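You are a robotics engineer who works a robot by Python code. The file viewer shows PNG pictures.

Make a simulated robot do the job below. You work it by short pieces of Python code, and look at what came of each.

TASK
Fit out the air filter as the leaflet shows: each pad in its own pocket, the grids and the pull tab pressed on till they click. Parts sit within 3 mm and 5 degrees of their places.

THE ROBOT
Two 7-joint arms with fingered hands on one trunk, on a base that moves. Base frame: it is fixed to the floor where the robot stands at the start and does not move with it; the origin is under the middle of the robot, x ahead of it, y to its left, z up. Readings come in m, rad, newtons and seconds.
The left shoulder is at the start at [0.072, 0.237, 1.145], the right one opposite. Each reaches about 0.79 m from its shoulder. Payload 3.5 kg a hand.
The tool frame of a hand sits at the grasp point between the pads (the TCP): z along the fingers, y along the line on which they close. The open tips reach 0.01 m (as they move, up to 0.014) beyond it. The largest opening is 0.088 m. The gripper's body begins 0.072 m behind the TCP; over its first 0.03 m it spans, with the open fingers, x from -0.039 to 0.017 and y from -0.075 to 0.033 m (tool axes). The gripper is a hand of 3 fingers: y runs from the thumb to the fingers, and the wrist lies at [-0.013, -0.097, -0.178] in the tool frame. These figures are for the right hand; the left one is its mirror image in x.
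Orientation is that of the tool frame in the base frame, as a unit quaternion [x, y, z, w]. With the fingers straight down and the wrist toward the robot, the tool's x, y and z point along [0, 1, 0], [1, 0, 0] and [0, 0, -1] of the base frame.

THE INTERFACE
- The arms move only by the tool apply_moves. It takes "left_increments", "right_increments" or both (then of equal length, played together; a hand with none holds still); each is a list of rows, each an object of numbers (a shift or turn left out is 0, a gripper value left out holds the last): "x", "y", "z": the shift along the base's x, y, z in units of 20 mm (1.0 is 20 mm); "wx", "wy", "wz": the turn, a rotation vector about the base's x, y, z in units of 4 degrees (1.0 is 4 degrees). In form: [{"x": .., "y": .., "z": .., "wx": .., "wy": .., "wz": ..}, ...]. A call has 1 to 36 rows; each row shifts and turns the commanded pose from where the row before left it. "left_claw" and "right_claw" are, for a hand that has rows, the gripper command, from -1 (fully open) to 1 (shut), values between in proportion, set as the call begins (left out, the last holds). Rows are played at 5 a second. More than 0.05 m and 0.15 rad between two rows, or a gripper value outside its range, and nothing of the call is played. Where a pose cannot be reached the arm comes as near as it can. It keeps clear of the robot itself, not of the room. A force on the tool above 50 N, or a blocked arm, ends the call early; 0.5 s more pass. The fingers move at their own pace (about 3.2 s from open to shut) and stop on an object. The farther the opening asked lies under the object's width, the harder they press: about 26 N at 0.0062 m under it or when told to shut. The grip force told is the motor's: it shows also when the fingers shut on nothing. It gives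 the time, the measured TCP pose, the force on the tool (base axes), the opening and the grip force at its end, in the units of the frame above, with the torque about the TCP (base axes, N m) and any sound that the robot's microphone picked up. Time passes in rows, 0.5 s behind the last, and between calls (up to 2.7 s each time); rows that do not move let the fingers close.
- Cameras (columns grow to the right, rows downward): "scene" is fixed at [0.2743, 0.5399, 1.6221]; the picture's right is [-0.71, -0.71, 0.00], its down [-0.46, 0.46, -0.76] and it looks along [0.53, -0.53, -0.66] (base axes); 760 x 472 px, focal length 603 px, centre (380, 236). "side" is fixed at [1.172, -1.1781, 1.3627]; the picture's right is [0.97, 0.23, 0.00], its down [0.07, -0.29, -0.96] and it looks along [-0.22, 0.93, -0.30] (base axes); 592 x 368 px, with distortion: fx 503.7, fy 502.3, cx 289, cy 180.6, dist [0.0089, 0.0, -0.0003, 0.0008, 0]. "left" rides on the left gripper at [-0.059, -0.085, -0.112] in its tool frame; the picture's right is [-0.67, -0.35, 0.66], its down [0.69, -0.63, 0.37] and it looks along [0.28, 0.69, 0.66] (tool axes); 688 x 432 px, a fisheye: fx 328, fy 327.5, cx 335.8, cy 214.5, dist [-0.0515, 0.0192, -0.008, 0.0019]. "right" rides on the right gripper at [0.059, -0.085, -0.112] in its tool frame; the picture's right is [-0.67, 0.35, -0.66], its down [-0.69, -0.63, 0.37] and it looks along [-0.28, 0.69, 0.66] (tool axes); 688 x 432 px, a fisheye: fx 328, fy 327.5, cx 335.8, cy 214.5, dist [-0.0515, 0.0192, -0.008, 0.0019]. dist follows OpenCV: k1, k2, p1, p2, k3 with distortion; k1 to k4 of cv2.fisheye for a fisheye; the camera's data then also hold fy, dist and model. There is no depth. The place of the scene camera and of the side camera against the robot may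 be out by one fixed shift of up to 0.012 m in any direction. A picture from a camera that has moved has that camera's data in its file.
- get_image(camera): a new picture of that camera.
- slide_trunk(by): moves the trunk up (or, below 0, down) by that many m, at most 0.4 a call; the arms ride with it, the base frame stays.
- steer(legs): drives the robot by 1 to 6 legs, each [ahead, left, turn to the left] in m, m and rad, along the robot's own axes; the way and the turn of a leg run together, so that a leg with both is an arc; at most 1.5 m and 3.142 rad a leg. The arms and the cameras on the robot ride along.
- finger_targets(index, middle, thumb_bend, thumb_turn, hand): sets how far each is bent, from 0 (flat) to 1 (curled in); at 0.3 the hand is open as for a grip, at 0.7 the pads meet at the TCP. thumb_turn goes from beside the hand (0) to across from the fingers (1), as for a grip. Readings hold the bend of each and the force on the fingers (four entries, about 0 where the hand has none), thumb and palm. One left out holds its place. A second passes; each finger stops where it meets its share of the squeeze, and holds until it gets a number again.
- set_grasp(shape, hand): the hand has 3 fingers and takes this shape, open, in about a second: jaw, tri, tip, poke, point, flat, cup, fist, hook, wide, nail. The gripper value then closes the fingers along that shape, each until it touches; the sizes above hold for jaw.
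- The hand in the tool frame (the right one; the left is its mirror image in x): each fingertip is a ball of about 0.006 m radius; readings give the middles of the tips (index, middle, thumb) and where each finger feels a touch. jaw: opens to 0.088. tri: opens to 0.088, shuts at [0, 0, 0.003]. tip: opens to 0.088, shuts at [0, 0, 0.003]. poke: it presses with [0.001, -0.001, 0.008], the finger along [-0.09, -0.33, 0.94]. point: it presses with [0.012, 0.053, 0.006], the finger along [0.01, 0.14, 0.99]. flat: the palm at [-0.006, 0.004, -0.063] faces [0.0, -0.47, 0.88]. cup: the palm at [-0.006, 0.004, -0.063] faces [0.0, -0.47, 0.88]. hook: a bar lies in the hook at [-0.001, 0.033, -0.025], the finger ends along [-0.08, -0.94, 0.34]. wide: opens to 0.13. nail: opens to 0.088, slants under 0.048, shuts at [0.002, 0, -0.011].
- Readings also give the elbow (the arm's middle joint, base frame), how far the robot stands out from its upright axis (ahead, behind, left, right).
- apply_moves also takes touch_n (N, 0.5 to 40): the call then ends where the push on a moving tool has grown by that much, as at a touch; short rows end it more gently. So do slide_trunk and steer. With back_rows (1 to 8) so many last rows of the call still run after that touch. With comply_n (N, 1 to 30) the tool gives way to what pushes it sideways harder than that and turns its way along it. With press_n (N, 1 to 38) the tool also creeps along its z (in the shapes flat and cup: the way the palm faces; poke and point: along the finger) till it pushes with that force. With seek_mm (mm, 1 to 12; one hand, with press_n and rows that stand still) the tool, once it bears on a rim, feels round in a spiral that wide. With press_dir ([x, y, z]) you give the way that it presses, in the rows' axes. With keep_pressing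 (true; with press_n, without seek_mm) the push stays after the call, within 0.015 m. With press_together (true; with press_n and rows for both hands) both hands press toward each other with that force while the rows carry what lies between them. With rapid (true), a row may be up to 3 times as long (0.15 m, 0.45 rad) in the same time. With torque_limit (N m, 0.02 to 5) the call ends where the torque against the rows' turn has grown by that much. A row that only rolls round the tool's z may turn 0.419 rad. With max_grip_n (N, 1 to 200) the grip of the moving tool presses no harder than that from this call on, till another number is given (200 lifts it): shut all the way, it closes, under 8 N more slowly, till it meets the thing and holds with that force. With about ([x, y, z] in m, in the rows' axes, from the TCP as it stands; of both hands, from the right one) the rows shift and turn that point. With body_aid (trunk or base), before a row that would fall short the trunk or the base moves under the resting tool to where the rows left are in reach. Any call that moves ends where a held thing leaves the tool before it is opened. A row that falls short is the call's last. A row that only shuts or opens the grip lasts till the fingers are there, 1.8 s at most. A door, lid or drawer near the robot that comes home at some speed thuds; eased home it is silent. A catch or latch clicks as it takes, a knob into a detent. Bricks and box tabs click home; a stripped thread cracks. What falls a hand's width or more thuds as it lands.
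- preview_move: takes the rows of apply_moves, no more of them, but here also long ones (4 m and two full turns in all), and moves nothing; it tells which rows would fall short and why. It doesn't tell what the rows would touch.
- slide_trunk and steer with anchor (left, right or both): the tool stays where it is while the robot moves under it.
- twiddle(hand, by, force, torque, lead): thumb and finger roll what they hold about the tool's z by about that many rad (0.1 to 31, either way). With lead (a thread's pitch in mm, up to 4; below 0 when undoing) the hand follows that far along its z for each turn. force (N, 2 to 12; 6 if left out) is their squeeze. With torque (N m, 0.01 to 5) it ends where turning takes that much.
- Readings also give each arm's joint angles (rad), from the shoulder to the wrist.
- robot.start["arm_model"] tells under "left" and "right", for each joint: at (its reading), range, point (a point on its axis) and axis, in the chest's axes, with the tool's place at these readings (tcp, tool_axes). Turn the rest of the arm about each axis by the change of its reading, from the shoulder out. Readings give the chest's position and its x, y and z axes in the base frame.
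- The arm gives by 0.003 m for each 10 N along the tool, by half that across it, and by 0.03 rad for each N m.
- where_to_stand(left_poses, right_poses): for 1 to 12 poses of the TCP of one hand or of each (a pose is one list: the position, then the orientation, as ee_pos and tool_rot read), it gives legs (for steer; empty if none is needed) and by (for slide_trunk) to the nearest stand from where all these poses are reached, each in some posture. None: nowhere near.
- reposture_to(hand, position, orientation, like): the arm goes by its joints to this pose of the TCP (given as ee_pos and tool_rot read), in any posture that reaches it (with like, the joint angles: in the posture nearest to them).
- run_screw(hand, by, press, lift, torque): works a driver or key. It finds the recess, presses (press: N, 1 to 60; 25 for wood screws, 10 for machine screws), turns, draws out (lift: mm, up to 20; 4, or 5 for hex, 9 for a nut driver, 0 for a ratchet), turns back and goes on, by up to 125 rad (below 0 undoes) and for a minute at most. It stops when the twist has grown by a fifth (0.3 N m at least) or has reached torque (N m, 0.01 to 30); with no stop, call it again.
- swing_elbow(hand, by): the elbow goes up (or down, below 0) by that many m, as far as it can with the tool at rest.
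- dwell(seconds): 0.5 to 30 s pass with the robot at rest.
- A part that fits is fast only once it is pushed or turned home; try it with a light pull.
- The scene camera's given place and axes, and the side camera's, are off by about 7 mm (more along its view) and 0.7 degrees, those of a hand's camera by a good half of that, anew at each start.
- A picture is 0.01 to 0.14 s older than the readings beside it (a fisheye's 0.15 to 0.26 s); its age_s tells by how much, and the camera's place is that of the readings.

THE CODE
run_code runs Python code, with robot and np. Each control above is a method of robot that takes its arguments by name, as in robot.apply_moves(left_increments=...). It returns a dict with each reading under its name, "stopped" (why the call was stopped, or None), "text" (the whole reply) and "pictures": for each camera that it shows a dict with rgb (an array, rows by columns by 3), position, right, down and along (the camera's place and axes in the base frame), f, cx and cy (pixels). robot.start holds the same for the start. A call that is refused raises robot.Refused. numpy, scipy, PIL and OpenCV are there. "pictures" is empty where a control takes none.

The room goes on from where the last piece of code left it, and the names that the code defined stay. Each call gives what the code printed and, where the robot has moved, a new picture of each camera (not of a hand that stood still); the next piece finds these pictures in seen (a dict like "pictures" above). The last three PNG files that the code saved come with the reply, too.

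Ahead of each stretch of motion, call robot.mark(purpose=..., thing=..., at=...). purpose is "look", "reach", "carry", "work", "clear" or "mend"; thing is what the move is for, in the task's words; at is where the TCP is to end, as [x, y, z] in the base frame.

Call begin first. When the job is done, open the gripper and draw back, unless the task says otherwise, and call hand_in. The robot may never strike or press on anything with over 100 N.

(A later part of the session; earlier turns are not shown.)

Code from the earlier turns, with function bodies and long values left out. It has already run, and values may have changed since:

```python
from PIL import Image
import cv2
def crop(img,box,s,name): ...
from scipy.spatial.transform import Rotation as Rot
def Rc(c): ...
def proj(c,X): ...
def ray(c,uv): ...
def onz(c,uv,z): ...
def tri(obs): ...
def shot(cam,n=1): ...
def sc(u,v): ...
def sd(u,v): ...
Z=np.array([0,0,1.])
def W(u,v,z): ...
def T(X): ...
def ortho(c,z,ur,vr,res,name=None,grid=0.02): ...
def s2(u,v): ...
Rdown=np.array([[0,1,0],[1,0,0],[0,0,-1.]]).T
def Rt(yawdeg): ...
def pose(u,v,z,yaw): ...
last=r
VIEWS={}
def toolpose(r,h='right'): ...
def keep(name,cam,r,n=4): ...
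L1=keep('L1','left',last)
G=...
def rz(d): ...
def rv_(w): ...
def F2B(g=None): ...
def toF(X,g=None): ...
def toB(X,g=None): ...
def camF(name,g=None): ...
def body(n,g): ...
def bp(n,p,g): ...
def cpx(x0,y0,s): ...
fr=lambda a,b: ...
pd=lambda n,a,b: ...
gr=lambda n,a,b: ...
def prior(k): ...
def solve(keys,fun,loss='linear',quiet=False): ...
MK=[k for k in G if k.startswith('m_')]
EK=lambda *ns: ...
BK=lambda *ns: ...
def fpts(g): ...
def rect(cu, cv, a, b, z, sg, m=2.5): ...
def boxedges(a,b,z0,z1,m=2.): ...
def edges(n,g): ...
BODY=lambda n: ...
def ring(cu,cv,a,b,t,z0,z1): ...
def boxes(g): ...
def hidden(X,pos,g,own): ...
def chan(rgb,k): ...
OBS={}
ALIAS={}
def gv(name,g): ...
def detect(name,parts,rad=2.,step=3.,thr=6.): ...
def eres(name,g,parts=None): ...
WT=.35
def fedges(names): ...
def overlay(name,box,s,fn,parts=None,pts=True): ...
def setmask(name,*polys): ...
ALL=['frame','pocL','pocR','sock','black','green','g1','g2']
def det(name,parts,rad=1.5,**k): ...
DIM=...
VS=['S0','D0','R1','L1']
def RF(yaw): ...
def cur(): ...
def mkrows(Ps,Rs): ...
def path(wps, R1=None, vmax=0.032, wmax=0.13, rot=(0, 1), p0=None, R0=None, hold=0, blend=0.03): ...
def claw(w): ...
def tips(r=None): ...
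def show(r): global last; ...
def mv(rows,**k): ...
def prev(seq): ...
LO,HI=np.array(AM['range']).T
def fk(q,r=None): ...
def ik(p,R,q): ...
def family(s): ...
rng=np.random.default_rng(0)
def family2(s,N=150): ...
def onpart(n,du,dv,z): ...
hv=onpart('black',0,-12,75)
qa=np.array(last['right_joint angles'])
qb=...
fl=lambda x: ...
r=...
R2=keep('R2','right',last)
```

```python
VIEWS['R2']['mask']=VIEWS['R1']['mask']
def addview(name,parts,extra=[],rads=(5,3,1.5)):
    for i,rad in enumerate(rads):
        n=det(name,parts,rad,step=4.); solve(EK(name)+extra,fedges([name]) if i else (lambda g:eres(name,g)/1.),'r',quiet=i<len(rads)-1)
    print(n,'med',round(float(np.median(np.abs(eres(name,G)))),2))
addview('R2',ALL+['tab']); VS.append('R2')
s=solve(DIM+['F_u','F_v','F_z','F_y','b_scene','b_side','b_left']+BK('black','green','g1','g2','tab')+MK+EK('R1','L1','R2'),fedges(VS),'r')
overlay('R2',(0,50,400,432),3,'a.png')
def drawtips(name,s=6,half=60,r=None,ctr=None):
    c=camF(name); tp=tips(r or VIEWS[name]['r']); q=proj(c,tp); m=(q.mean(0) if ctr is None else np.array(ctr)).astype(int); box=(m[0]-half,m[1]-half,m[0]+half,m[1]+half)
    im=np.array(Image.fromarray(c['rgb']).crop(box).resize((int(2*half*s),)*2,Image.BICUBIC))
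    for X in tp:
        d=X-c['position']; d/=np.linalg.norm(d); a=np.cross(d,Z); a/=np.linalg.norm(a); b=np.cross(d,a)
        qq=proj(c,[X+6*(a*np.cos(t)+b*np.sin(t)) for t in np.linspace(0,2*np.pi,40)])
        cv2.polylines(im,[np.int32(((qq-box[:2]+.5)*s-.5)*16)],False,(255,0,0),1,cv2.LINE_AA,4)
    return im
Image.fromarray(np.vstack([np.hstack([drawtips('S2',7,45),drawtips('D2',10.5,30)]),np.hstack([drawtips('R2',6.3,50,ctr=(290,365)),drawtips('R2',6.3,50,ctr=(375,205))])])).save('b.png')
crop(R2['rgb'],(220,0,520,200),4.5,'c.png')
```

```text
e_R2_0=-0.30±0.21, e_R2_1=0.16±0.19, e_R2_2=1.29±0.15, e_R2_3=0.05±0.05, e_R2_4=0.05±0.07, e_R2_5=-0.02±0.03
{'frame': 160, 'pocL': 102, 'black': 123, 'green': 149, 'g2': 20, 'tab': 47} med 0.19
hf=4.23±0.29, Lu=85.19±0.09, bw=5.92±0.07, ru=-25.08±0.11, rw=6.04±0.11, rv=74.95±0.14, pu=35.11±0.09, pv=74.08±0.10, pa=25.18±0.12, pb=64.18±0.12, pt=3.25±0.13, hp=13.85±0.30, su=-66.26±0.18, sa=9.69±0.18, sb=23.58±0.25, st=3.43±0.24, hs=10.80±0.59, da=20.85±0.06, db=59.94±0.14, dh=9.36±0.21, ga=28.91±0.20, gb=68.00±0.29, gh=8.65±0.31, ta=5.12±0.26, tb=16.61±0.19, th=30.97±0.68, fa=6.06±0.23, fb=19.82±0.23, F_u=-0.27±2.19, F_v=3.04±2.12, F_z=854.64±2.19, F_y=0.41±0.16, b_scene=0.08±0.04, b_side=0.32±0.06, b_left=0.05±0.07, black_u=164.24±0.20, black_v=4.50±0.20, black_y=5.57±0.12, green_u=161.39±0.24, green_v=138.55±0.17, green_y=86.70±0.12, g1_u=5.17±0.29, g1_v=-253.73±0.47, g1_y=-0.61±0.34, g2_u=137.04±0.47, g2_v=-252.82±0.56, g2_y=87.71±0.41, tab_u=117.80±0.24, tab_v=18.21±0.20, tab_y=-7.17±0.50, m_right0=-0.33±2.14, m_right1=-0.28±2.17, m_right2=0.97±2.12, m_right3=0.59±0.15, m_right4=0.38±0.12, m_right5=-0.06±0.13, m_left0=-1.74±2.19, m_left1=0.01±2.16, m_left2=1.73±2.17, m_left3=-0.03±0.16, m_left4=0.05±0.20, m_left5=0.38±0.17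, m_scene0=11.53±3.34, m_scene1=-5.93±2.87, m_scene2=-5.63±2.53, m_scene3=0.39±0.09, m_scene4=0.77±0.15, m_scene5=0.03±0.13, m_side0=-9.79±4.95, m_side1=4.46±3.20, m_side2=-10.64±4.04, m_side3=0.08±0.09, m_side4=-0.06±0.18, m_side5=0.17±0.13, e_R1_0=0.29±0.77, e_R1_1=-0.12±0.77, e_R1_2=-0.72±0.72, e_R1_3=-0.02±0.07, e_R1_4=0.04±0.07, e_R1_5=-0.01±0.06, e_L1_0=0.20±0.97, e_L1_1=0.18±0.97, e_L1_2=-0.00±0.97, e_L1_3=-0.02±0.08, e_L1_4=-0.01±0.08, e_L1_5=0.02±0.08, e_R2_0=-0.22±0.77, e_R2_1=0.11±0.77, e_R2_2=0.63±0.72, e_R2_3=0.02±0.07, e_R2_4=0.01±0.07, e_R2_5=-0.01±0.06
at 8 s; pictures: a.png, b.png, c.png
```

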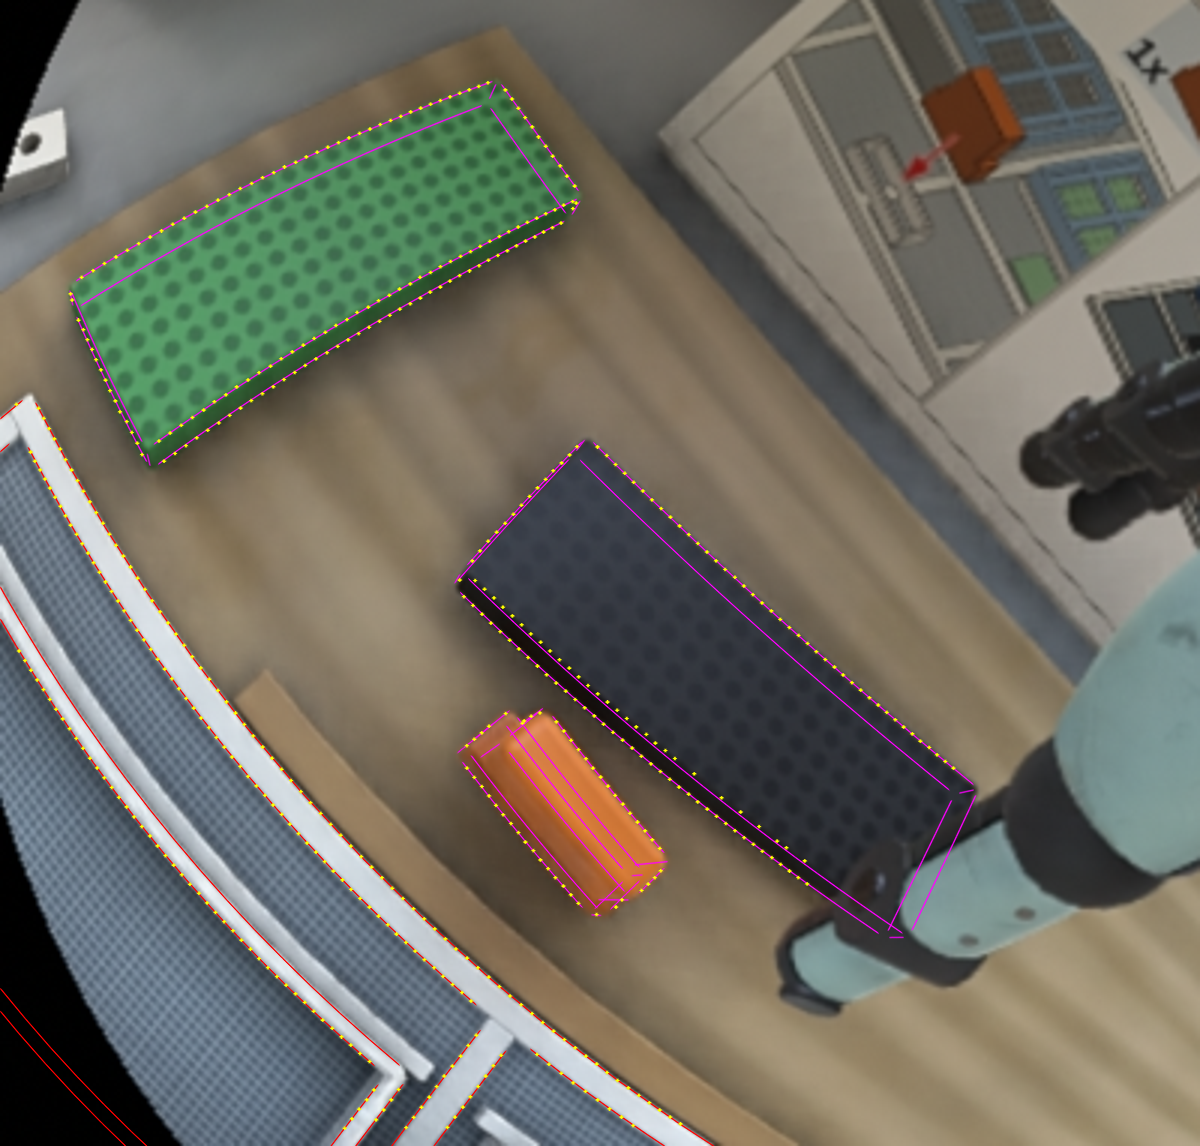

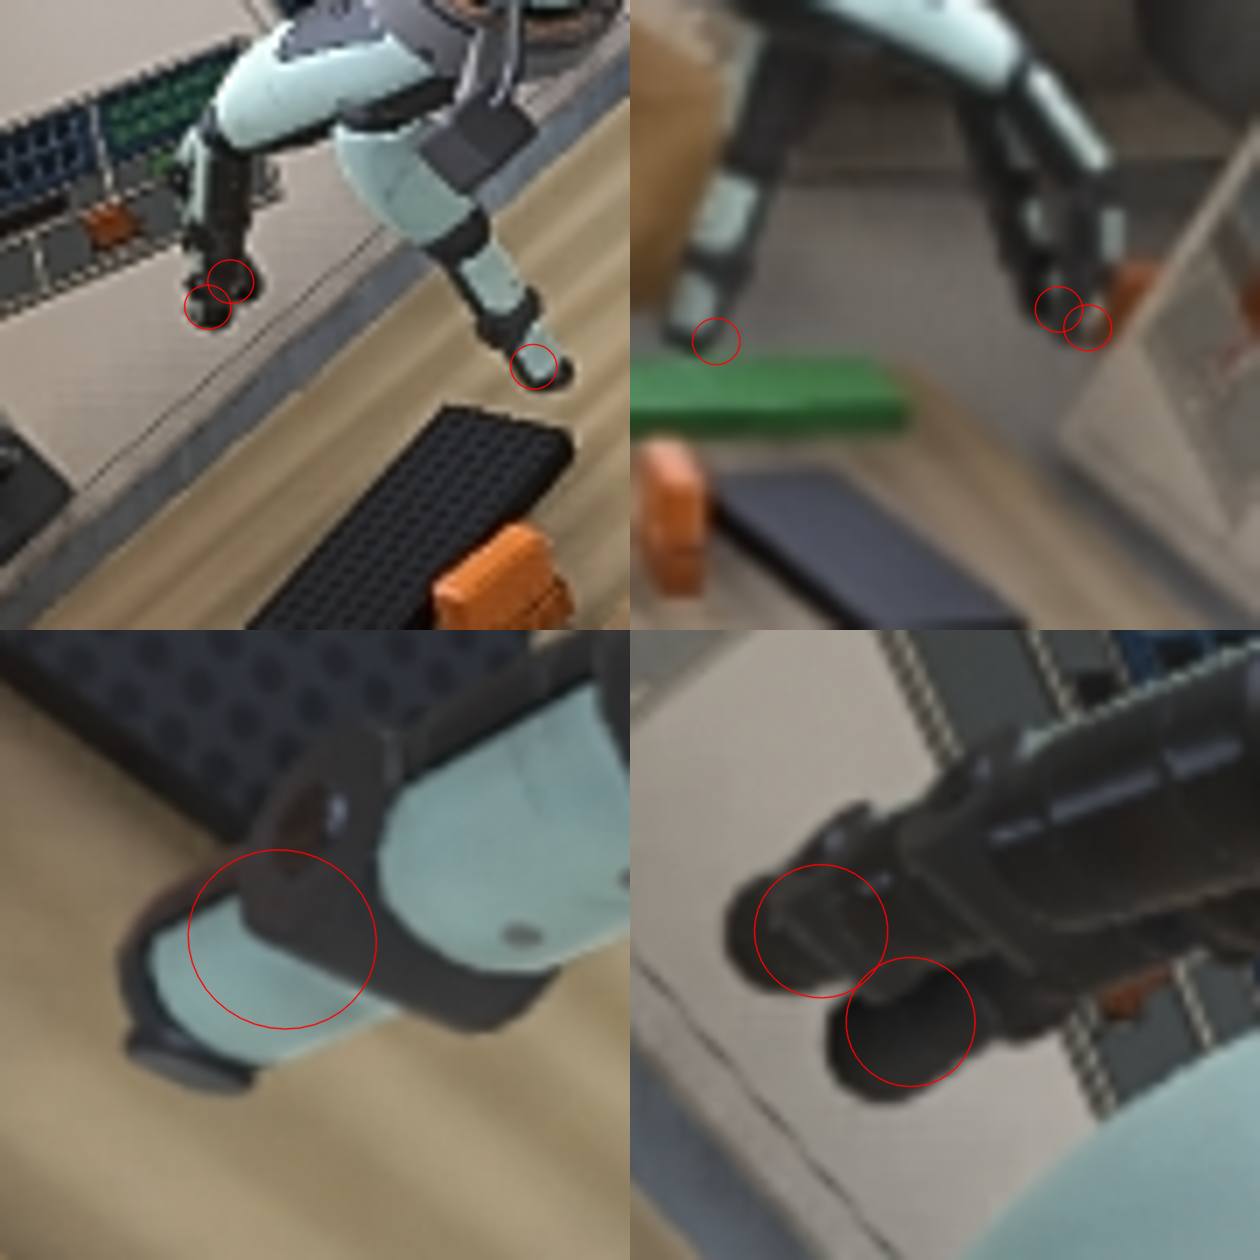

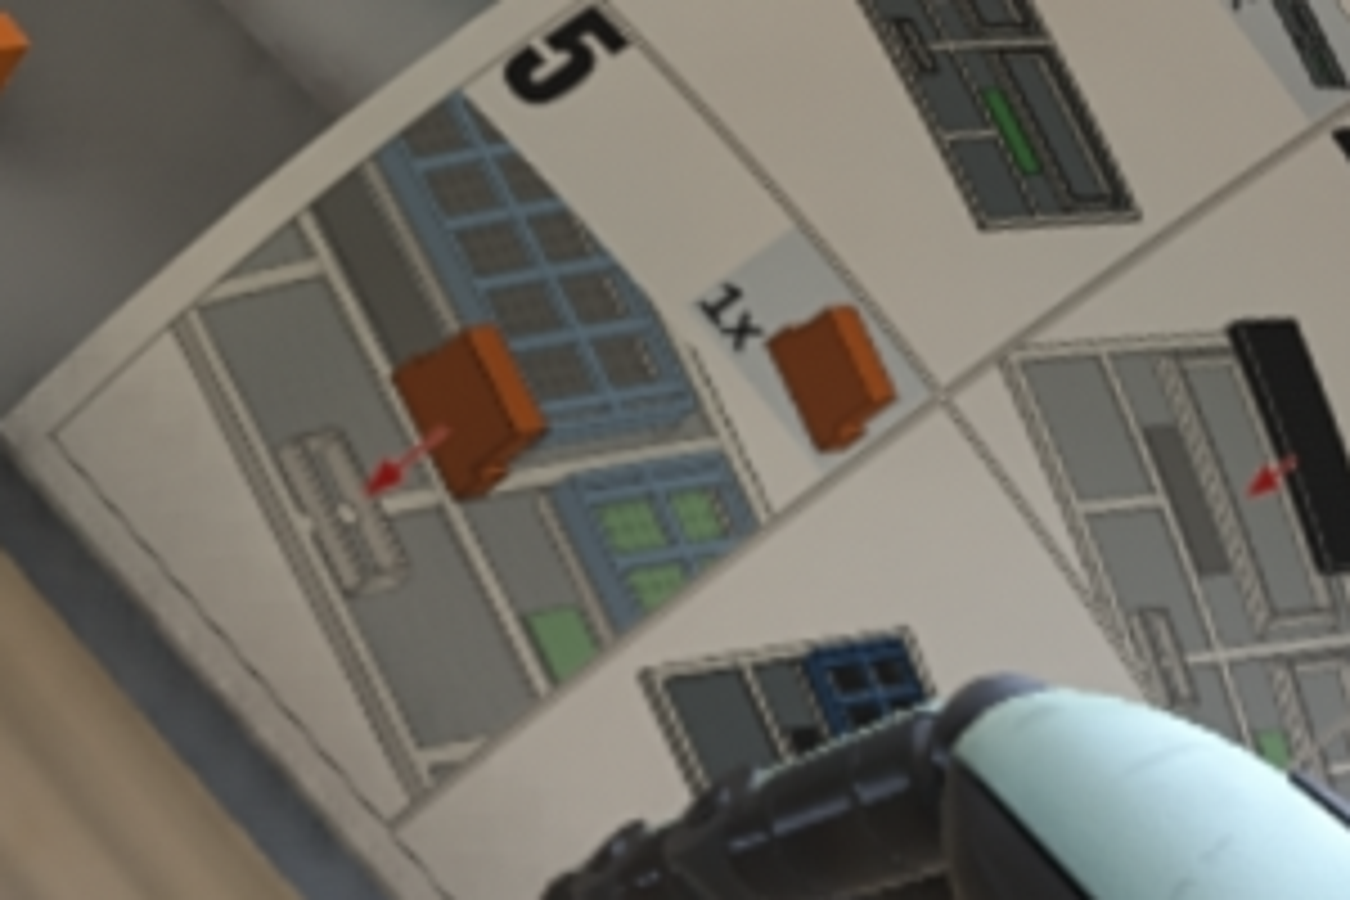

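```python
def tp_obs(name,i,dpx):
    q=proj(camF(name),tips(VIEWS[name]['r'])[i])[0]; return (name,i,q+np.array(dpx))
TO=[tp_obs('R2',0,(-5.3,.5)),tp_obs('R2',1,(-3.4,3.)),tp_obs('R2',2,(-11,5.)),tp_obs('S2',0,(.3,.2)),tp_obs('S2',1,(.9,.2)),tp_obs('S2',2,(1.8,-.1)),tp_obs('D2',2,(-2.1,-1.4))]
def ftips(g):
    out=[]
    for n,i,q in TO:
        r=VIEWS[n]['r']; p,R=toolpose(r); X=toF(p+R@np.array(r['right_fingertips'][i]),g)
        out.append((proj(camF(n,g),X)[0]-q)/(2.5 if n[0]=='R' else 1.))
    return np.concatenate(out)
FK=['F_u','F_v','F_z','F_y']
def fall(g):
    r=fedges(VS)(g); r=np.sign(r)*np.sqrt(2*np.log1p(r*r/2))*WT
    return np.r_[r,ftips(g)]
s=solve(FK+MK+EK('R1','L1','R2'),fall); print(ftips(G).round(1)); show(last)
tg=onpart('black',0,-12,34); print(tg)
r=mv(path([tg],RF(G['black_y']),vmax=.012,hold=1),right_claw=claw(56),max_grip_n=8,touch_n=4)
R3=keep('R3','right',last); L3=keep('L3','left',last,2); S3=keep('S3','scene',last,2); D3=keep('D3','side',last,2)
for i in range(6): G[f'e_L3_{i}']=0
VIEWS['L3'].update({k:L1[k] for k in('position','right','down','along')}); G.update({f'e_L3_{i}':G[f'e_L1_{i}'] for i in range(6)})
Image.fromarray(np.vstack([np.hstack([drawtips('S3',7,45),drawtips('D3',10.5,30)]),np.hstack([drawtips('R3',3.15,100),drawtips('L3',6.3,50)])])).save('b.png')
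```

```text
F_u=3.80±0.90, F_v=1.04±0.85, F_z=853.97±1.04, F_y=0.45±0.15, m_right0=1.94±0.93, m_right1=-0.94±1.00, m_right2=4.56±1.43, m_right3=0.57±0.12, m_right4=0.39±0.09, m_right5=-0.04±0.12, m_left0=-1.21±1.58, m_left1=-3.11±1.33, m_left2=3.94±1.63, m_left3=-0.02±0.15, m_left4=0.09±0.19, m_left5=0.41±0.16, m_scene0=9.07±2.87, m_scene1=-7.71±1.82, m_scene2=-2.33±1.87, m_scene3=0.38±0.07, m_scene4=0.79±0.14, m_scene5=0.05±0.11, m_side0=-5.26±4.19, m_side1=5.40±2.60, m_side2=-11.83±3.22, m_side3=0.09±0.09, m_side4=-0.05±0.17, m_side5=0.18±0.11, e_R1_0=0.58±0.73, e_R1_1=-0.09±0.75, e_R1_2=-0.76±0.70, e_R1_3=-0.02±0.07, e_R1_4=0.03±0.07, e_R1_5=-0.01±0.06, e_L1_0=0.57±0.96, e_L1_1=-0.03±0.96, e_L1_2=-0.07±0.96, e_L1_3=-0.02±0.08, e_L1_4=-0.01±0.08, e_L1_5=0.02±0.08, e_R2_0=-0.07±0.72, e_R2_1=-0.14±0.74, e_R2_2=0.61±0.70, e_R2_3=0.02±0.06, e_R2_4=0.01±0.07, e_R2_5=-0.01±0.06
[ 0.5  0.2 -0.1 -0.7  1.4 -0.   0.7  0.6  0.1  0.6 -0.7  0.9  0.4  1. ]
t 8.0 stopped None TCP [161.7  -6.9  76.9] rot [0.   0.   5.51] F [-0.2, -0.1, -0.5] M [0.0, 0.02, 0.02] w 0.0881 grip 0.0 [0.1, 0.0, 0.0, 0.0, 0.1, 0.0]
  tips [[0.0048, 0.0488, 0.0017], [-0.0082, 0.0504, 0.0027], [-0.0003, -0.0501, 0.0017]] F: [[209.9, 2.6, 75.2], [212.7, -10.2, 74.2], [111.9, -12.0, 75.2]] elbow [ -81. -256.  360.]
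[165.4084  -7.4441  34.    ]
t 10.2 stopped None TCP [166.6  -6.9  33.1] rot [0.1  0.06 5.51] F [-0.7, -0.4, -0.2] M [0.01, -0.04, 0.0] w 0.0563 grip 0.1 [0.1, 0.0, 0.0, 0.0, 0.0, 0.0]
  tips [[0.005, 0.0342, 0.0038], [-0.009, 0.0335, 0.0043], [0.0005, -0.0348, 0.0026]] F: [[200.2, 1.4, 29.3], [200.9, -12.7, 28.8], [132.0, -9.8, 30.6]] elbow [ -71. -251.  329.]
  > right joints allow a turn about the tool's z of: [1.745, -0.524]
at 10 s; pictures: scene, right, side, b.png
```

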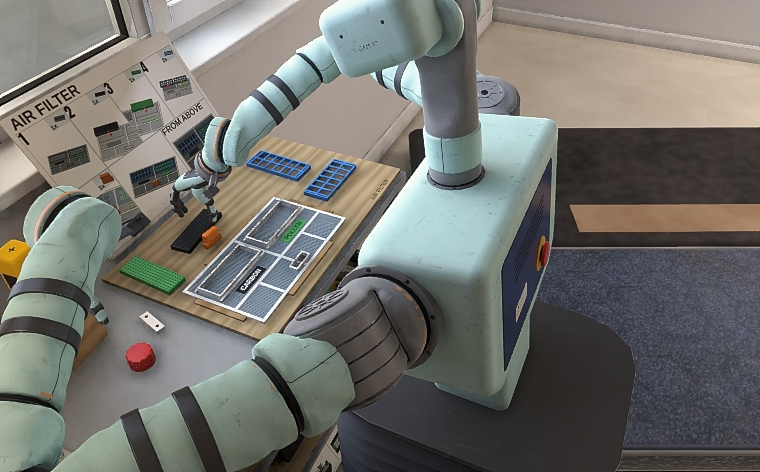

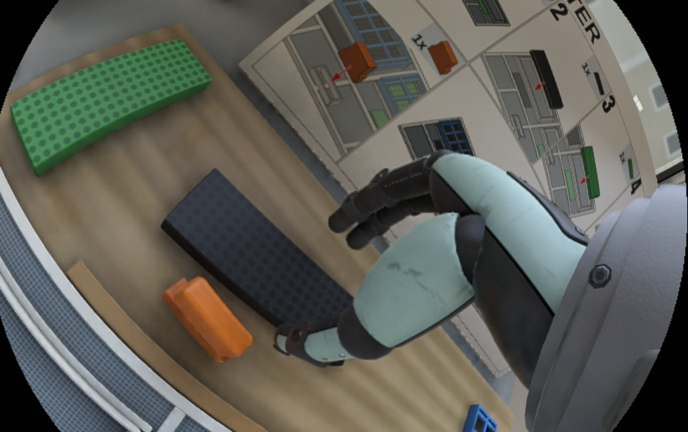

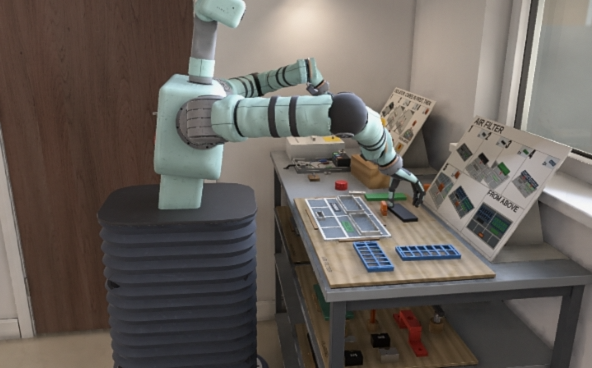

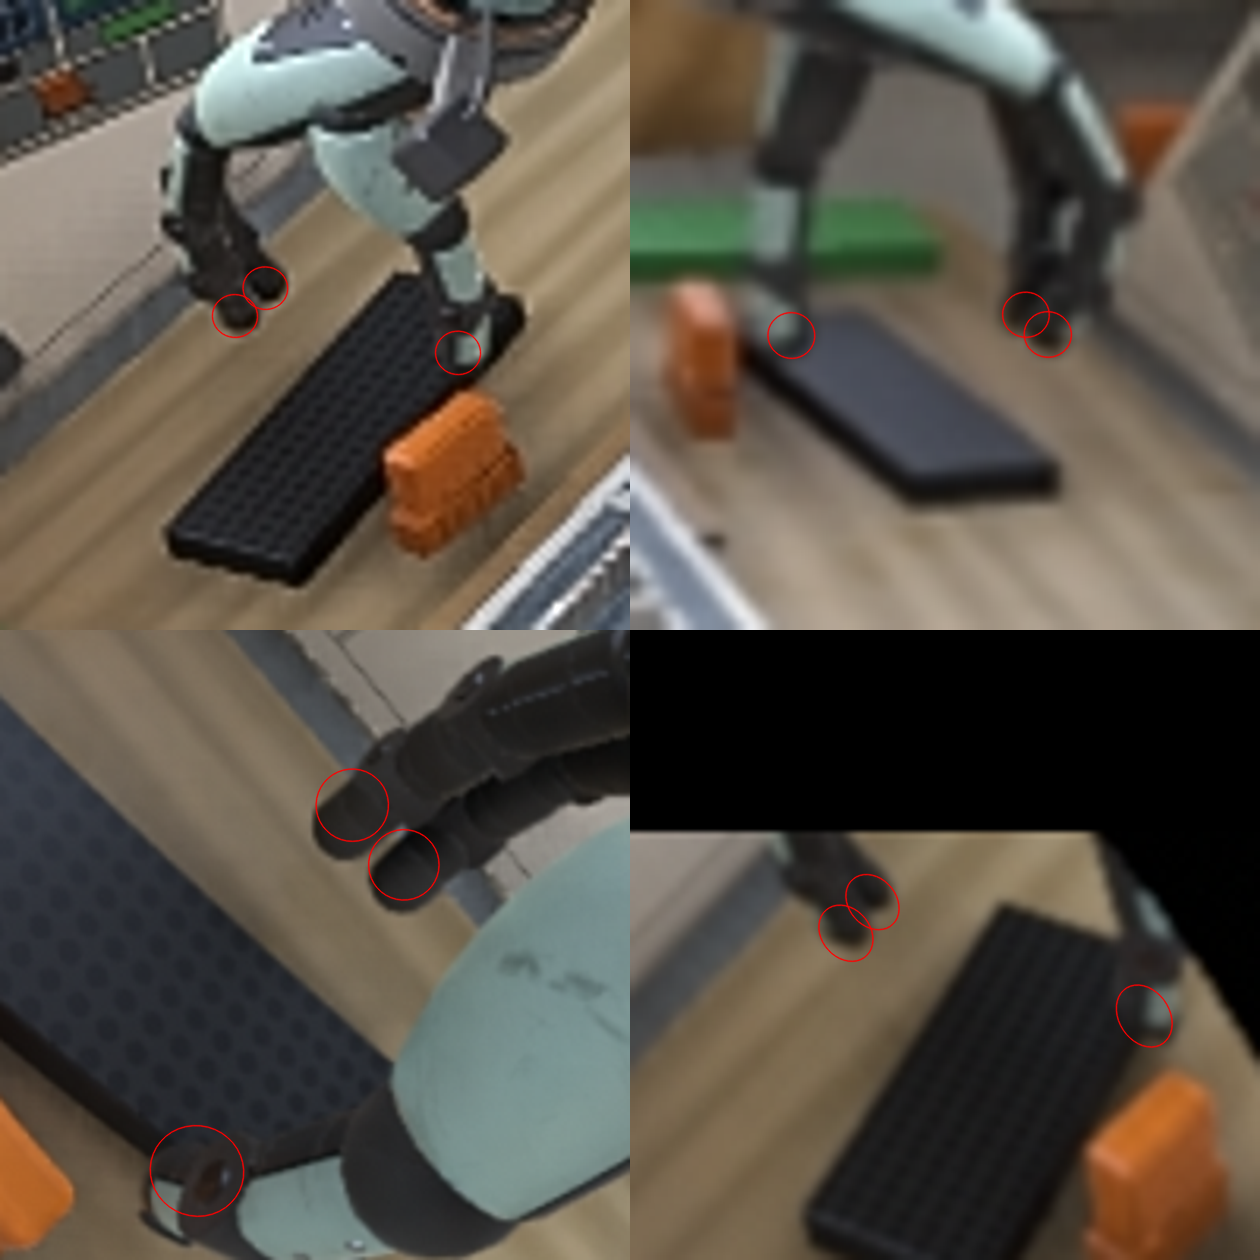

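```python
RCT=np.mean([Rc(VIEWS[n])@toolpose(VIEWS[n]['r'])[1] for n in('R0','R1','R2','R3')],0); u_,s_,v_=np.linalg.svd(RCT); RCT=u_@v_
PCT=np.array([59,-85,-112.])
for n in('R0','R1','R2','R3'):
    p,R=toolpose(VIEWS[n]['r']); print(n,(R.T@(VIEWS[n]['position']-p)*1e3).round(1))
def toolF(name,g=None):
    g=g or G; c=camF(name,g); m=np.array([g[f'm_right{i}'] for i in range(6)])
    R=np.array([c['right'],c['down'],c['along']]).T@rv_(m[3:])@RCT
    return c['position']-R@(PCT+RCT.T@m[:3]),R
def vtips(name,g=None):
    p,R=toolF(name,g); return p+np.array(VIEWS[name]['r']['right_fingertips'])@R.T*1e3
def vshow(name):
    p,R=toolF(name); print(name,'vision TCP',p.round(2),'rot',Rot.from_matrix(R@Rdown.T).as_euler('xyz',degrees=True).round(2),'reading',toF(VIEWS[name]['r']['right_ee_pos']).round(1))
TO+=[tp_obs('R3',0,(-2,6)),tp_obs('R3',1,(-.5,4)),tp_obs('S3',0,(.3,-.5)),tp_obs('S3',1,(0,-.7)),tp_obs('L3',0,(-.3,-1.5)),tp_obs('L3',1,(-.8,-2))]
TO=[o for o in TO if o[1]!=2]
setmask('R3',[(268,335),(290,318),(335,315),(352,285),(342,245),(323,225),(335,195),(385,160),(440,145),(688,145),(688,432),(520,432),(460,320),(385,365),(325,375),(275,358)])
addview('R3',ALL+['tab']); VS.append('R3')
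def ftips(g):
    out=[(proj(camF(n,g),vtips('R'+n[1:],g)[i])[0]-q)/(2.5 if n[0]=='R' else 1.2) for n,i,q in TO]
    for n in VS:
        if n[0]=='R': out.append((toolF(n,g)[0]-toF(VIEWS[n]['r']['right_ee_pos'],g))/.8)
    return np.concatenate(out)
s=solve(FK+MK+EK('R1','L1','R2','R3'),fall); print(ftips(G).round(1))
for n in('R1','R2','R3'): vshow(n)
R_,t_=body('black',G); print((vtips('R3')-t_)@R_)
overlay('R3',(0,10,400,432),2.7,'a.png')
```

```text
R0 [  56.4  -85.4 -111. ]
R1 [  58.9  -84.8 -113.3]
R2 [  60.6  -87.1 -112.6]
R3 [  58.7  -88.1 -110.4]
e_R3_0=-0.26±0.17, e_R3_1=-2.20±0.25, e_R3_2=4.65±0.15, e_R3_3=-0.06±0.06, e_R3_4=-0.08±0.07, e_R3_5=0.09±0.04
{'frame': 132, 'pocL': 81, 'black': 77, 'green': 102, 'g2': 14, 'tab': 37} med 0.18
F_u=-0.23±1.28, F_v=3.68±0.99, F_z=855.75±1.23, F_y=0.47±0.14, m_right0=0.82±0.62, m_right1=-0.58±0.68, m_right2=-1.75±1.74, m_right3=0.51±0.11, m_right4=0.38±0.08, m_right5=0.01±0.11, m_left0=-2.33±1.59, m_left1=0.22±1.38, m_left2=0.80±1.66, m_left3=-0.01±0.14, m_left4=0.03±0.19, m_left5=0.41±0.15, m_scene0=11.98±2.79, m_scene1=-6.41±1.84, m_scene2=-6.50±2.13, m_scene3=0.38±0.07, m_scene4=0.81±0.13, m_scene5=0.06±0.11, m_side0=-8.61±4.21, m_side1=3.30±2.67, m_side2=-10.47±3.24, m_side3=0.08±0.09, m_side4=-0.00±0.16, m_side5=0.19±0.11, e_R1_0=1.24±0.44, e_R1_1=0.16±0.50, e_R1_2=-2.30±0.40, e_R1_3=0.01±0.06, e_R1_4=0.02±0.07, e_R1_5=-0.04±0.05, e_L1_0=0.58±0.87, e_L1_1=0.59±0.88, e_L1_2=0.07±0.87, e_L1_3=-0.01±0.07, e_L1_4=-0.02±0.07, e_L1_5=0.04±0.08, e_R2_0=1.01±0.41, e_R2_1=0.66±0.43, e_R2_2=-0.93±0.38, e_R2_3=0.05±0.06, e_R2_4=0.02±0.07, e_R2_5=-0.04±0.05, e_R3_0=0.98±0.41, e_R3_1=-1.20±0.44, e_R3_2=2.95±0.39, e_R3_3=-0.06±0.07, e_R3_4=-0.03±0.07, e_R3_5=0.09±0.05
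[ 0.5 -0.  -0.2 -1.  -0.   0.7 -0.5  0.7  0.4 -0.2 -0.4  0.3  0.5 -0.9  0.7 -0.7  0.3 -0.4  0.7  0.1  1.6  0.3 -1.5 -1.5  2.7 -0.4 -2.6 -2.7  1.9]
R1 vision TCP [  2.01  -9.84 257.16] rot [ 0.09  0.07 -0.3 ] reading [  0.7 -10.1 258.4]
R2 vision TCP [164.56  -7.46  74.84] rot [ 0.03 -0.03  5.47] reading [165.7  -9.6  75.2]
R3 vision TCP [168.55 -11.83  32.9 ] rot [-0.06  0.04  5.44] reading [170.6  -9.7  31.4]
[[ 36.9128 -11.7494  29.0722]
 [ 36.1803 -25.7483  28.5878]
 [-32.0964 -16.0895  30.3283]]
at 10 s; pictures: a.png
```

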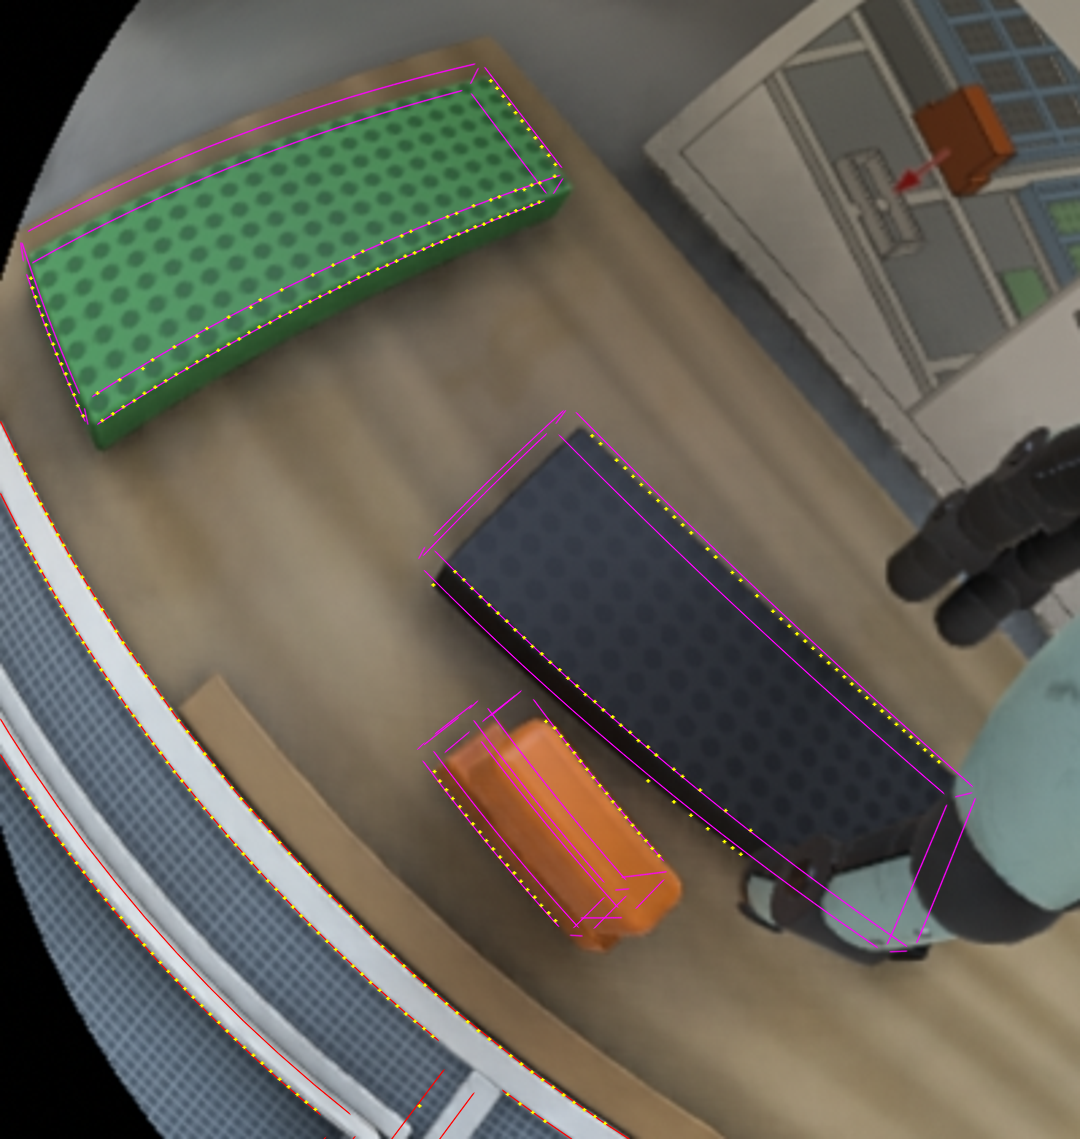

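```python
_prior=prior
def prior(k):
    if k.startswith('e_') and int(k[-1])<3: return 1.6
    return _prior(k)
def addview(name,parts,extra=[],rads=(9,6,3,1.5),starts=((0,0,0),(0,3,0),(0,-3,0),(3,0,0),(-3,0,0))):
    best=None; ks=EK(name); ex0={k:G.get(k,0.) for k in extra}
    for st in starts:
        G.update({k:0. for k in ks}); G.update(ex0)
        d=toF(VIEWS[name]['r']['right_ee_pos'])-toolF(name)[0]+np.array(st); G.update(zip(ks[:3],fl(d)))
        for i,rad in enumerate(rads):
            n=det(name,parts,rad,step=6. if rad>2 else 4.); solve(ks+extra,lambda g:eres(name,g)/max(.3,rad/5),'r',quiet=True)
        sc_=int((np.abs(eres(name,G))<.6).sum())
        if best is None or sc_>best[0]: best=(sc_,{k:G[k] for k in ks+extra},OBS[name])
    G.update(best[1]); OBS[name]=best[2]
    print(name,'inliers',best[0],'of',len(eres(name,G)),'med',round(float(np.median(np.abs(eres(name,G)))),2),{k:round(v,2) for k,v in best[1].items()})
VS.remove('R3'); TO3=[o for o in TO if o[0][1]=='3']; TO=[o for o in TO if o[0][1]!='3']
solve(FK+MK+EK('R1','L1','R2'),fall,quiet=True)
addview('R3',ALL+['tab']); VS.append('R3'); TO+=TO3
s=solve(FK+MK+EK('R1','L1','R2','R3'),fall); G.update({f'e_L3_{i}':G[f'e_L1_{i}'] for i in range(6)}); print(ftips(G).round(1))
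for n in('R1','R2','R3'): vshow(n)
R_,t_=body('black',G); print((vtips('R3')-t_)@R_)
overlay('R3',(0,10,400,432),2.7,'a.png')
```

```text
R3 inliers 517 of 533 med 0.11 {'e_R3_0': 0.8, 'e_R3_1': 1.44, 'e_R3_2': 5.08, 'e_R3_3': 0.02, 'e_R3_4': 0.03, 'e_R3_5': 0.11}
F_u=1.55±1.35, F_v=2.56±1.02, F_z=854.31±1.29, F_y=0.30±0.15, m_right0=0.68±0.63, m_right1=-1.40±0.68, m_right2=0.13±1.81, m_right3=0.64±0.11, m_right4=0.36±0.08, m_right5=-0.11±0.11, m_left0=-1.60±1.72, m_left1=-1.11±1.52, m_left2=2.89±1.73, m_left3=-0.09±0.14, m_left4=0.06±0.19, m_left5=0.31±0.15, m_scene0=8.58±2.86, m_scene1=-6.20±1.86, m_scene2=-4.82±2.18, m_scene3=0.39±0.07, m_scene4=0.69±0.13, m_scene5=-0.05±0.11, m_side0=-10.27±4.26, m_side1=4.79±2.70, m_side2=-10.51±3.24, m_side3=0.08±0.09, m_side4=-0.16±0.17, m_side5=0.13±0.11, e_R1_0=1.52±0.49, e_R1_1=-0.67±0.55, e_R1_2=-2.69±0.44, e_R1_3=-0.04±0.06, e_R1_4=0.00±0.07, e_R1_5=-0.05±0.05, e_L1_0=0.92±1.21, e_L1_1=0.13±1.23, e_L1_2=0.08±1.21, e_L1_3=-0.02±0.08, e_L1_4=-0.02±0.08, e_L1_5=0.01±0.08, e_R2_0=1.27±0.46, e_R2_1=-0.90±0.47, e_R2_2=-1.30±0.43, e_R2_3=0.02±0.06, e_R2_4=0.01±0.07, e_R2_5=-0.05±0.05, e_R3_0=1.38±0.45, e_R3_1=1.16±0.47, e_R3_2=3.75±0.43, e_R3_3=0.02±0.06, e_R3_4=0.02±0.07, e_R3_5=0.08±0.05
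[ 0.6  0.2 -0.  -0.7  0.3  0.6 -0.2  0.5  0.5  0.1 -0.3  0.7 -0.4 -0.4 -0.1 -0.2 -0.  -0.   0.4  0.4  2.  -0.8 -1.9 -1.1  0.6 -0.8 -2.3  0.4  2.8]
R1 vision TCP [  0.57  -9.64 258.28] rot [ 0.05  0.05 -0.13] reading [ -1.   -9.  259.8]
R2 vision TCP [163.08  -7.48  75.95] rot [-0.   -0.04  5.64] reading [164.   -8.   76.6]
R3 vision TCP [167.1   -7.68  34.99] rot [0.02 0.09 5.6 ] reading [168.9  -8.   32.8]
[[ 35.8487  -7.3786  31.1424]
 [ 35.1569 -21.3788  30.6383]
 [-33.1465 -11.9229  32.4447]]
at 10 s; pictures: a.png
```

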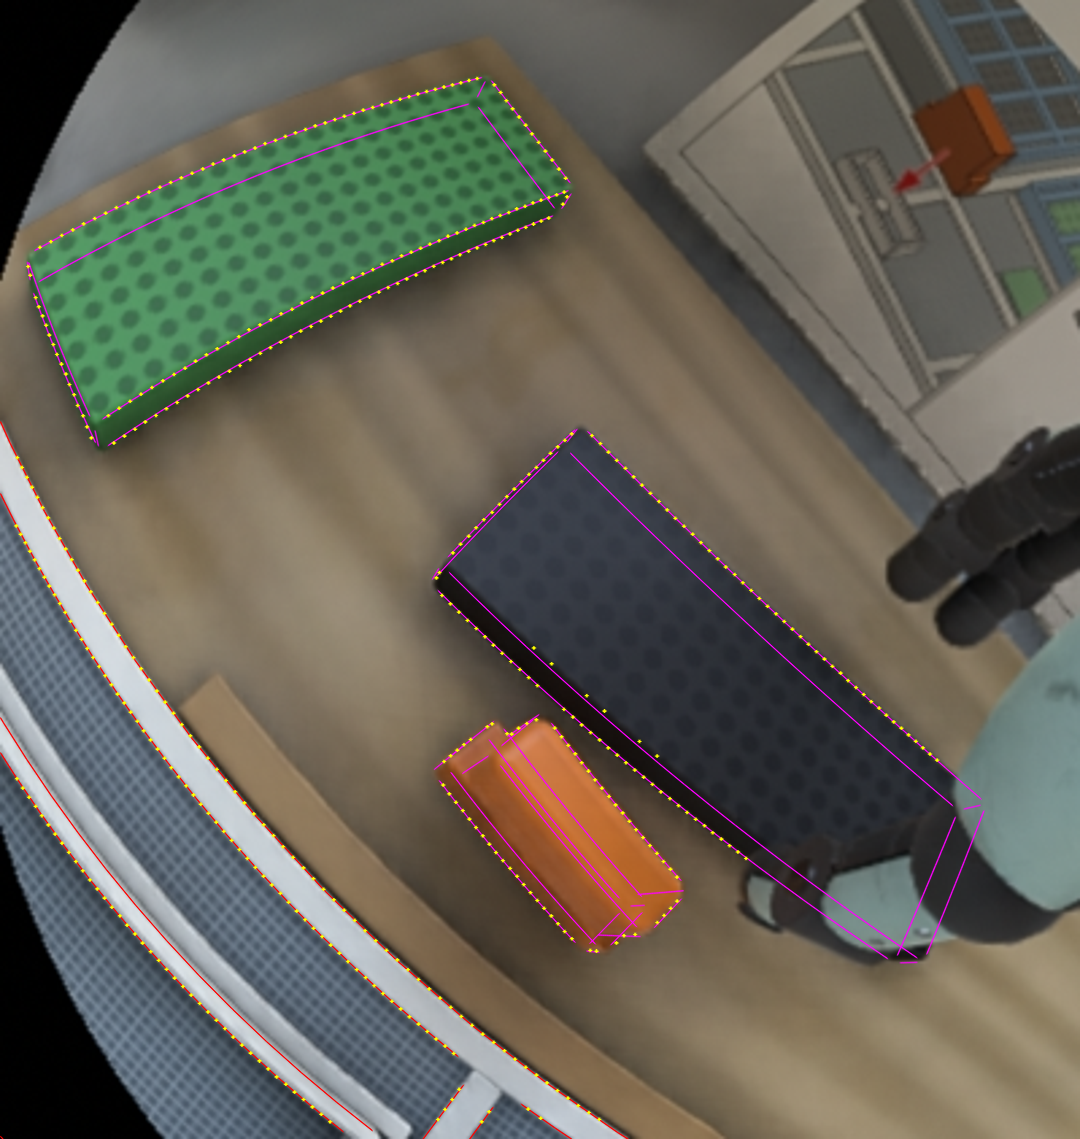

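```python
def drow(d,w=(0,0,0)):
    Rb=F2B()[0]; d=Rb@np.array(d,float)/20.; w=Rb@np.array(w,float)/4.
    return dict(zip(('x','y','z','wx','wy','wz'),fl([*d,*w])))
d=onpart('black',0,-15,14)-toolF('R3')[0]; print(d)
rows=[drow([d[0]*.6,d[1]*.6,d[2]*.15]),drow([d[0]*.4,d[1]*.4,d[2]*.22])]+[drow([0,0,d[2]*f]) for f in(.22,.2,.13,.08)]+[drow([0,0,-.8])]*9
r=mv(rows,touch_n=2.5)
R4=keep('R4','right',last); VIEWS['R4']['mask']=VIEWS['R3']['mask']; addview('R4',ALL+['tab']); vshow('R4'); print((vtips('R4')-t_)@R_)
```

```text
[ -1.3978  -2.7468 -20.9921]
t 13.8 stopped stopped in row 15 (right hand): the force on the tool changed by as much as was asked; the commanded pose now lies on the row's line, as far along as the tool got TCP [165.7 -10.3   8.9] rot [0.   0.   5.66] F [-0.8, 0.2, 0.1] M [-0.01, -0.02, -0.02] w 0.0563 grip 0.0 [0.0, 0.0, 0.0, 0.0, 0.0, 0.0]
  tips [[0.005, 0.0342, 0.0038], [-0.009, 0.0335, 0.0043], [0.0005, -0.0348, 0.0026]] F: [[199.2, -2.0, 5.1], [199.9, -16.0, 4.6], [131.0, -13.2, 6.3]] elbow [ -69. -254.  316.]
  > right joints allow a turn about the tool's z of: [1.745, -0.524]
  > stopped in row 15 (right hand): the force on the tool changed by as much as was asked; the commanded pose now lies on the row's line, as far along as the tool got
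R4 inliers 472 of 501 med 0.19 {'e_R4_0': 1.38, 'e_R4_1': -0.15, 'e_R4_2': 1.12, 'e_R4_3': 0.05, 'e_R4_4': 0.05, 'e_R4_5': -0.02}
R4 vision TCP [165.05 -10.8    8.09] rot [-0.04  0.11  5.67] reading [165.7 -10.3   8.9]
[[ 33.4962 -10.2515   4.2172]
 [ 32.8194 -24.2531   3.7288]
 [-35.4934 -14.8697   5.5557]]
at 14 s; pictures: scene, right, side
```

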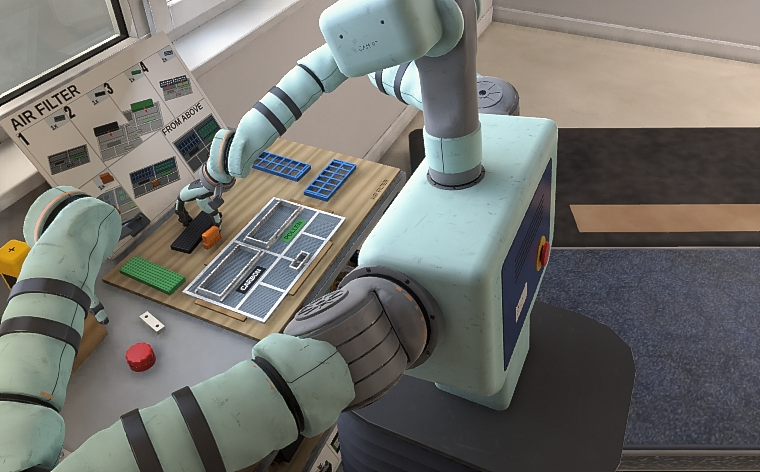

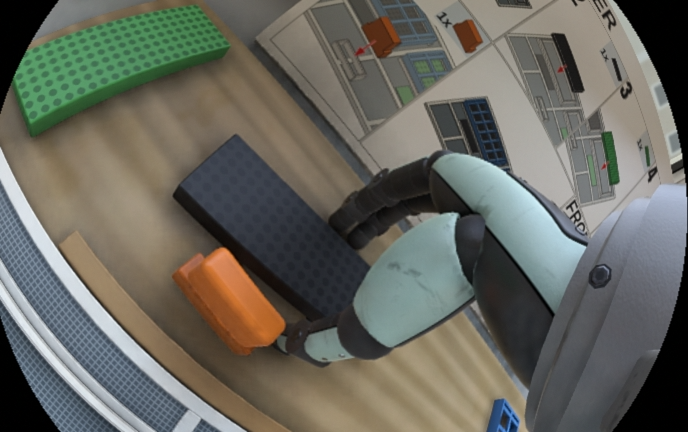

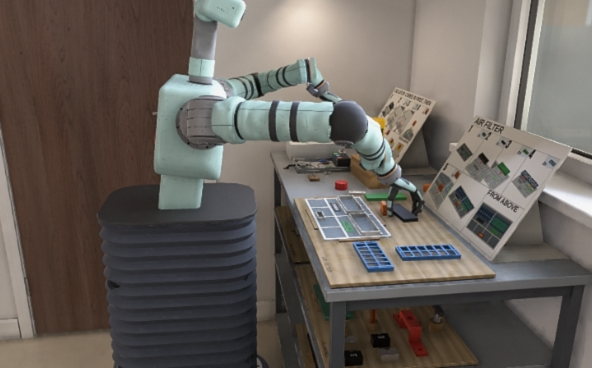

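```python
r=mv([drow([.3,0,.5])]+[{'x':0.}]*4,right_claw=1.,max_grip_n=9)
R5=keep('R5','right',last); L5=keep('L5','left',last,2)
setmask('R5',[(275,325),(295,308),(335,308),(352,285),(335,255),(316,235),(330,200),(385,160),(440,145),(688,145),(688,432),(520,432),(460,320),(385,365),(325,375),(280,358)])
for a in 'uvy': G['b5_'+a]=G['black_'+a]
ALIAS['R5']={'black':'b5'}
addview('R5',ALL+['tab'],BK('b5')); vshow('R5'); overlay('R5',(0,0,400,432),2.7,'a.png'); crop(L5['rgb'],(548,0,668,100),8,'b.png')
```

```text
t 15.9 stopped None TCP [165.8 -10.3   9. ] rot [0.   0.   5.66] F [0.2, 0.0, 0.1] M [0.02, -0.02, 0.0] w 0.0364 grip 9.1 [5.7, 3.0, 0.0, 0.0, 8.4, 0.0]
  tips [[0.0054, 0.024, 0.0034], [-0.0082, 0.0242, 0.0031], [-0.0003, -0.0259, 0.0017]] F: [[189.1, -2.6, 5.6], [190.6, -16.1, 5.9], [140.0, -13.2, 7.3]] elbow [ -69. -254.  316.]
  > left_mean force: [0.11, 0.1, 0.47]
  > right_mean force: [0.2, 0.07, 0.33]
  > right_touch: [[0.0067, 0.0206, 0.0047], [-0.0095, 0.0203, 0.0029], [-0.0001, -0.0223, 0.0024]]
  > right joints allow a turn about the tool's z of: [1.745, -0.524]
R5 inliers 448 of 511 med 0.19 {'e_R5_0': 1.24, 'e_R5_1': -0.19, 'e_R5_2': 1.35, 'e_R5_3': 0.06, 'e_R5_4': 0.03, 'e_R5_5': -0.03, 'b5_u': 162.32, 'b5_v': 4.71, 'b5_y': 5.01}
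R5 vision TCP [164.95 -10.84   8.47] rot [-0.03  0.07  5.64] reading [165.8 -10.3   9. ]
at 16 s; pictures: scene, right, side, a.png, b.png
```

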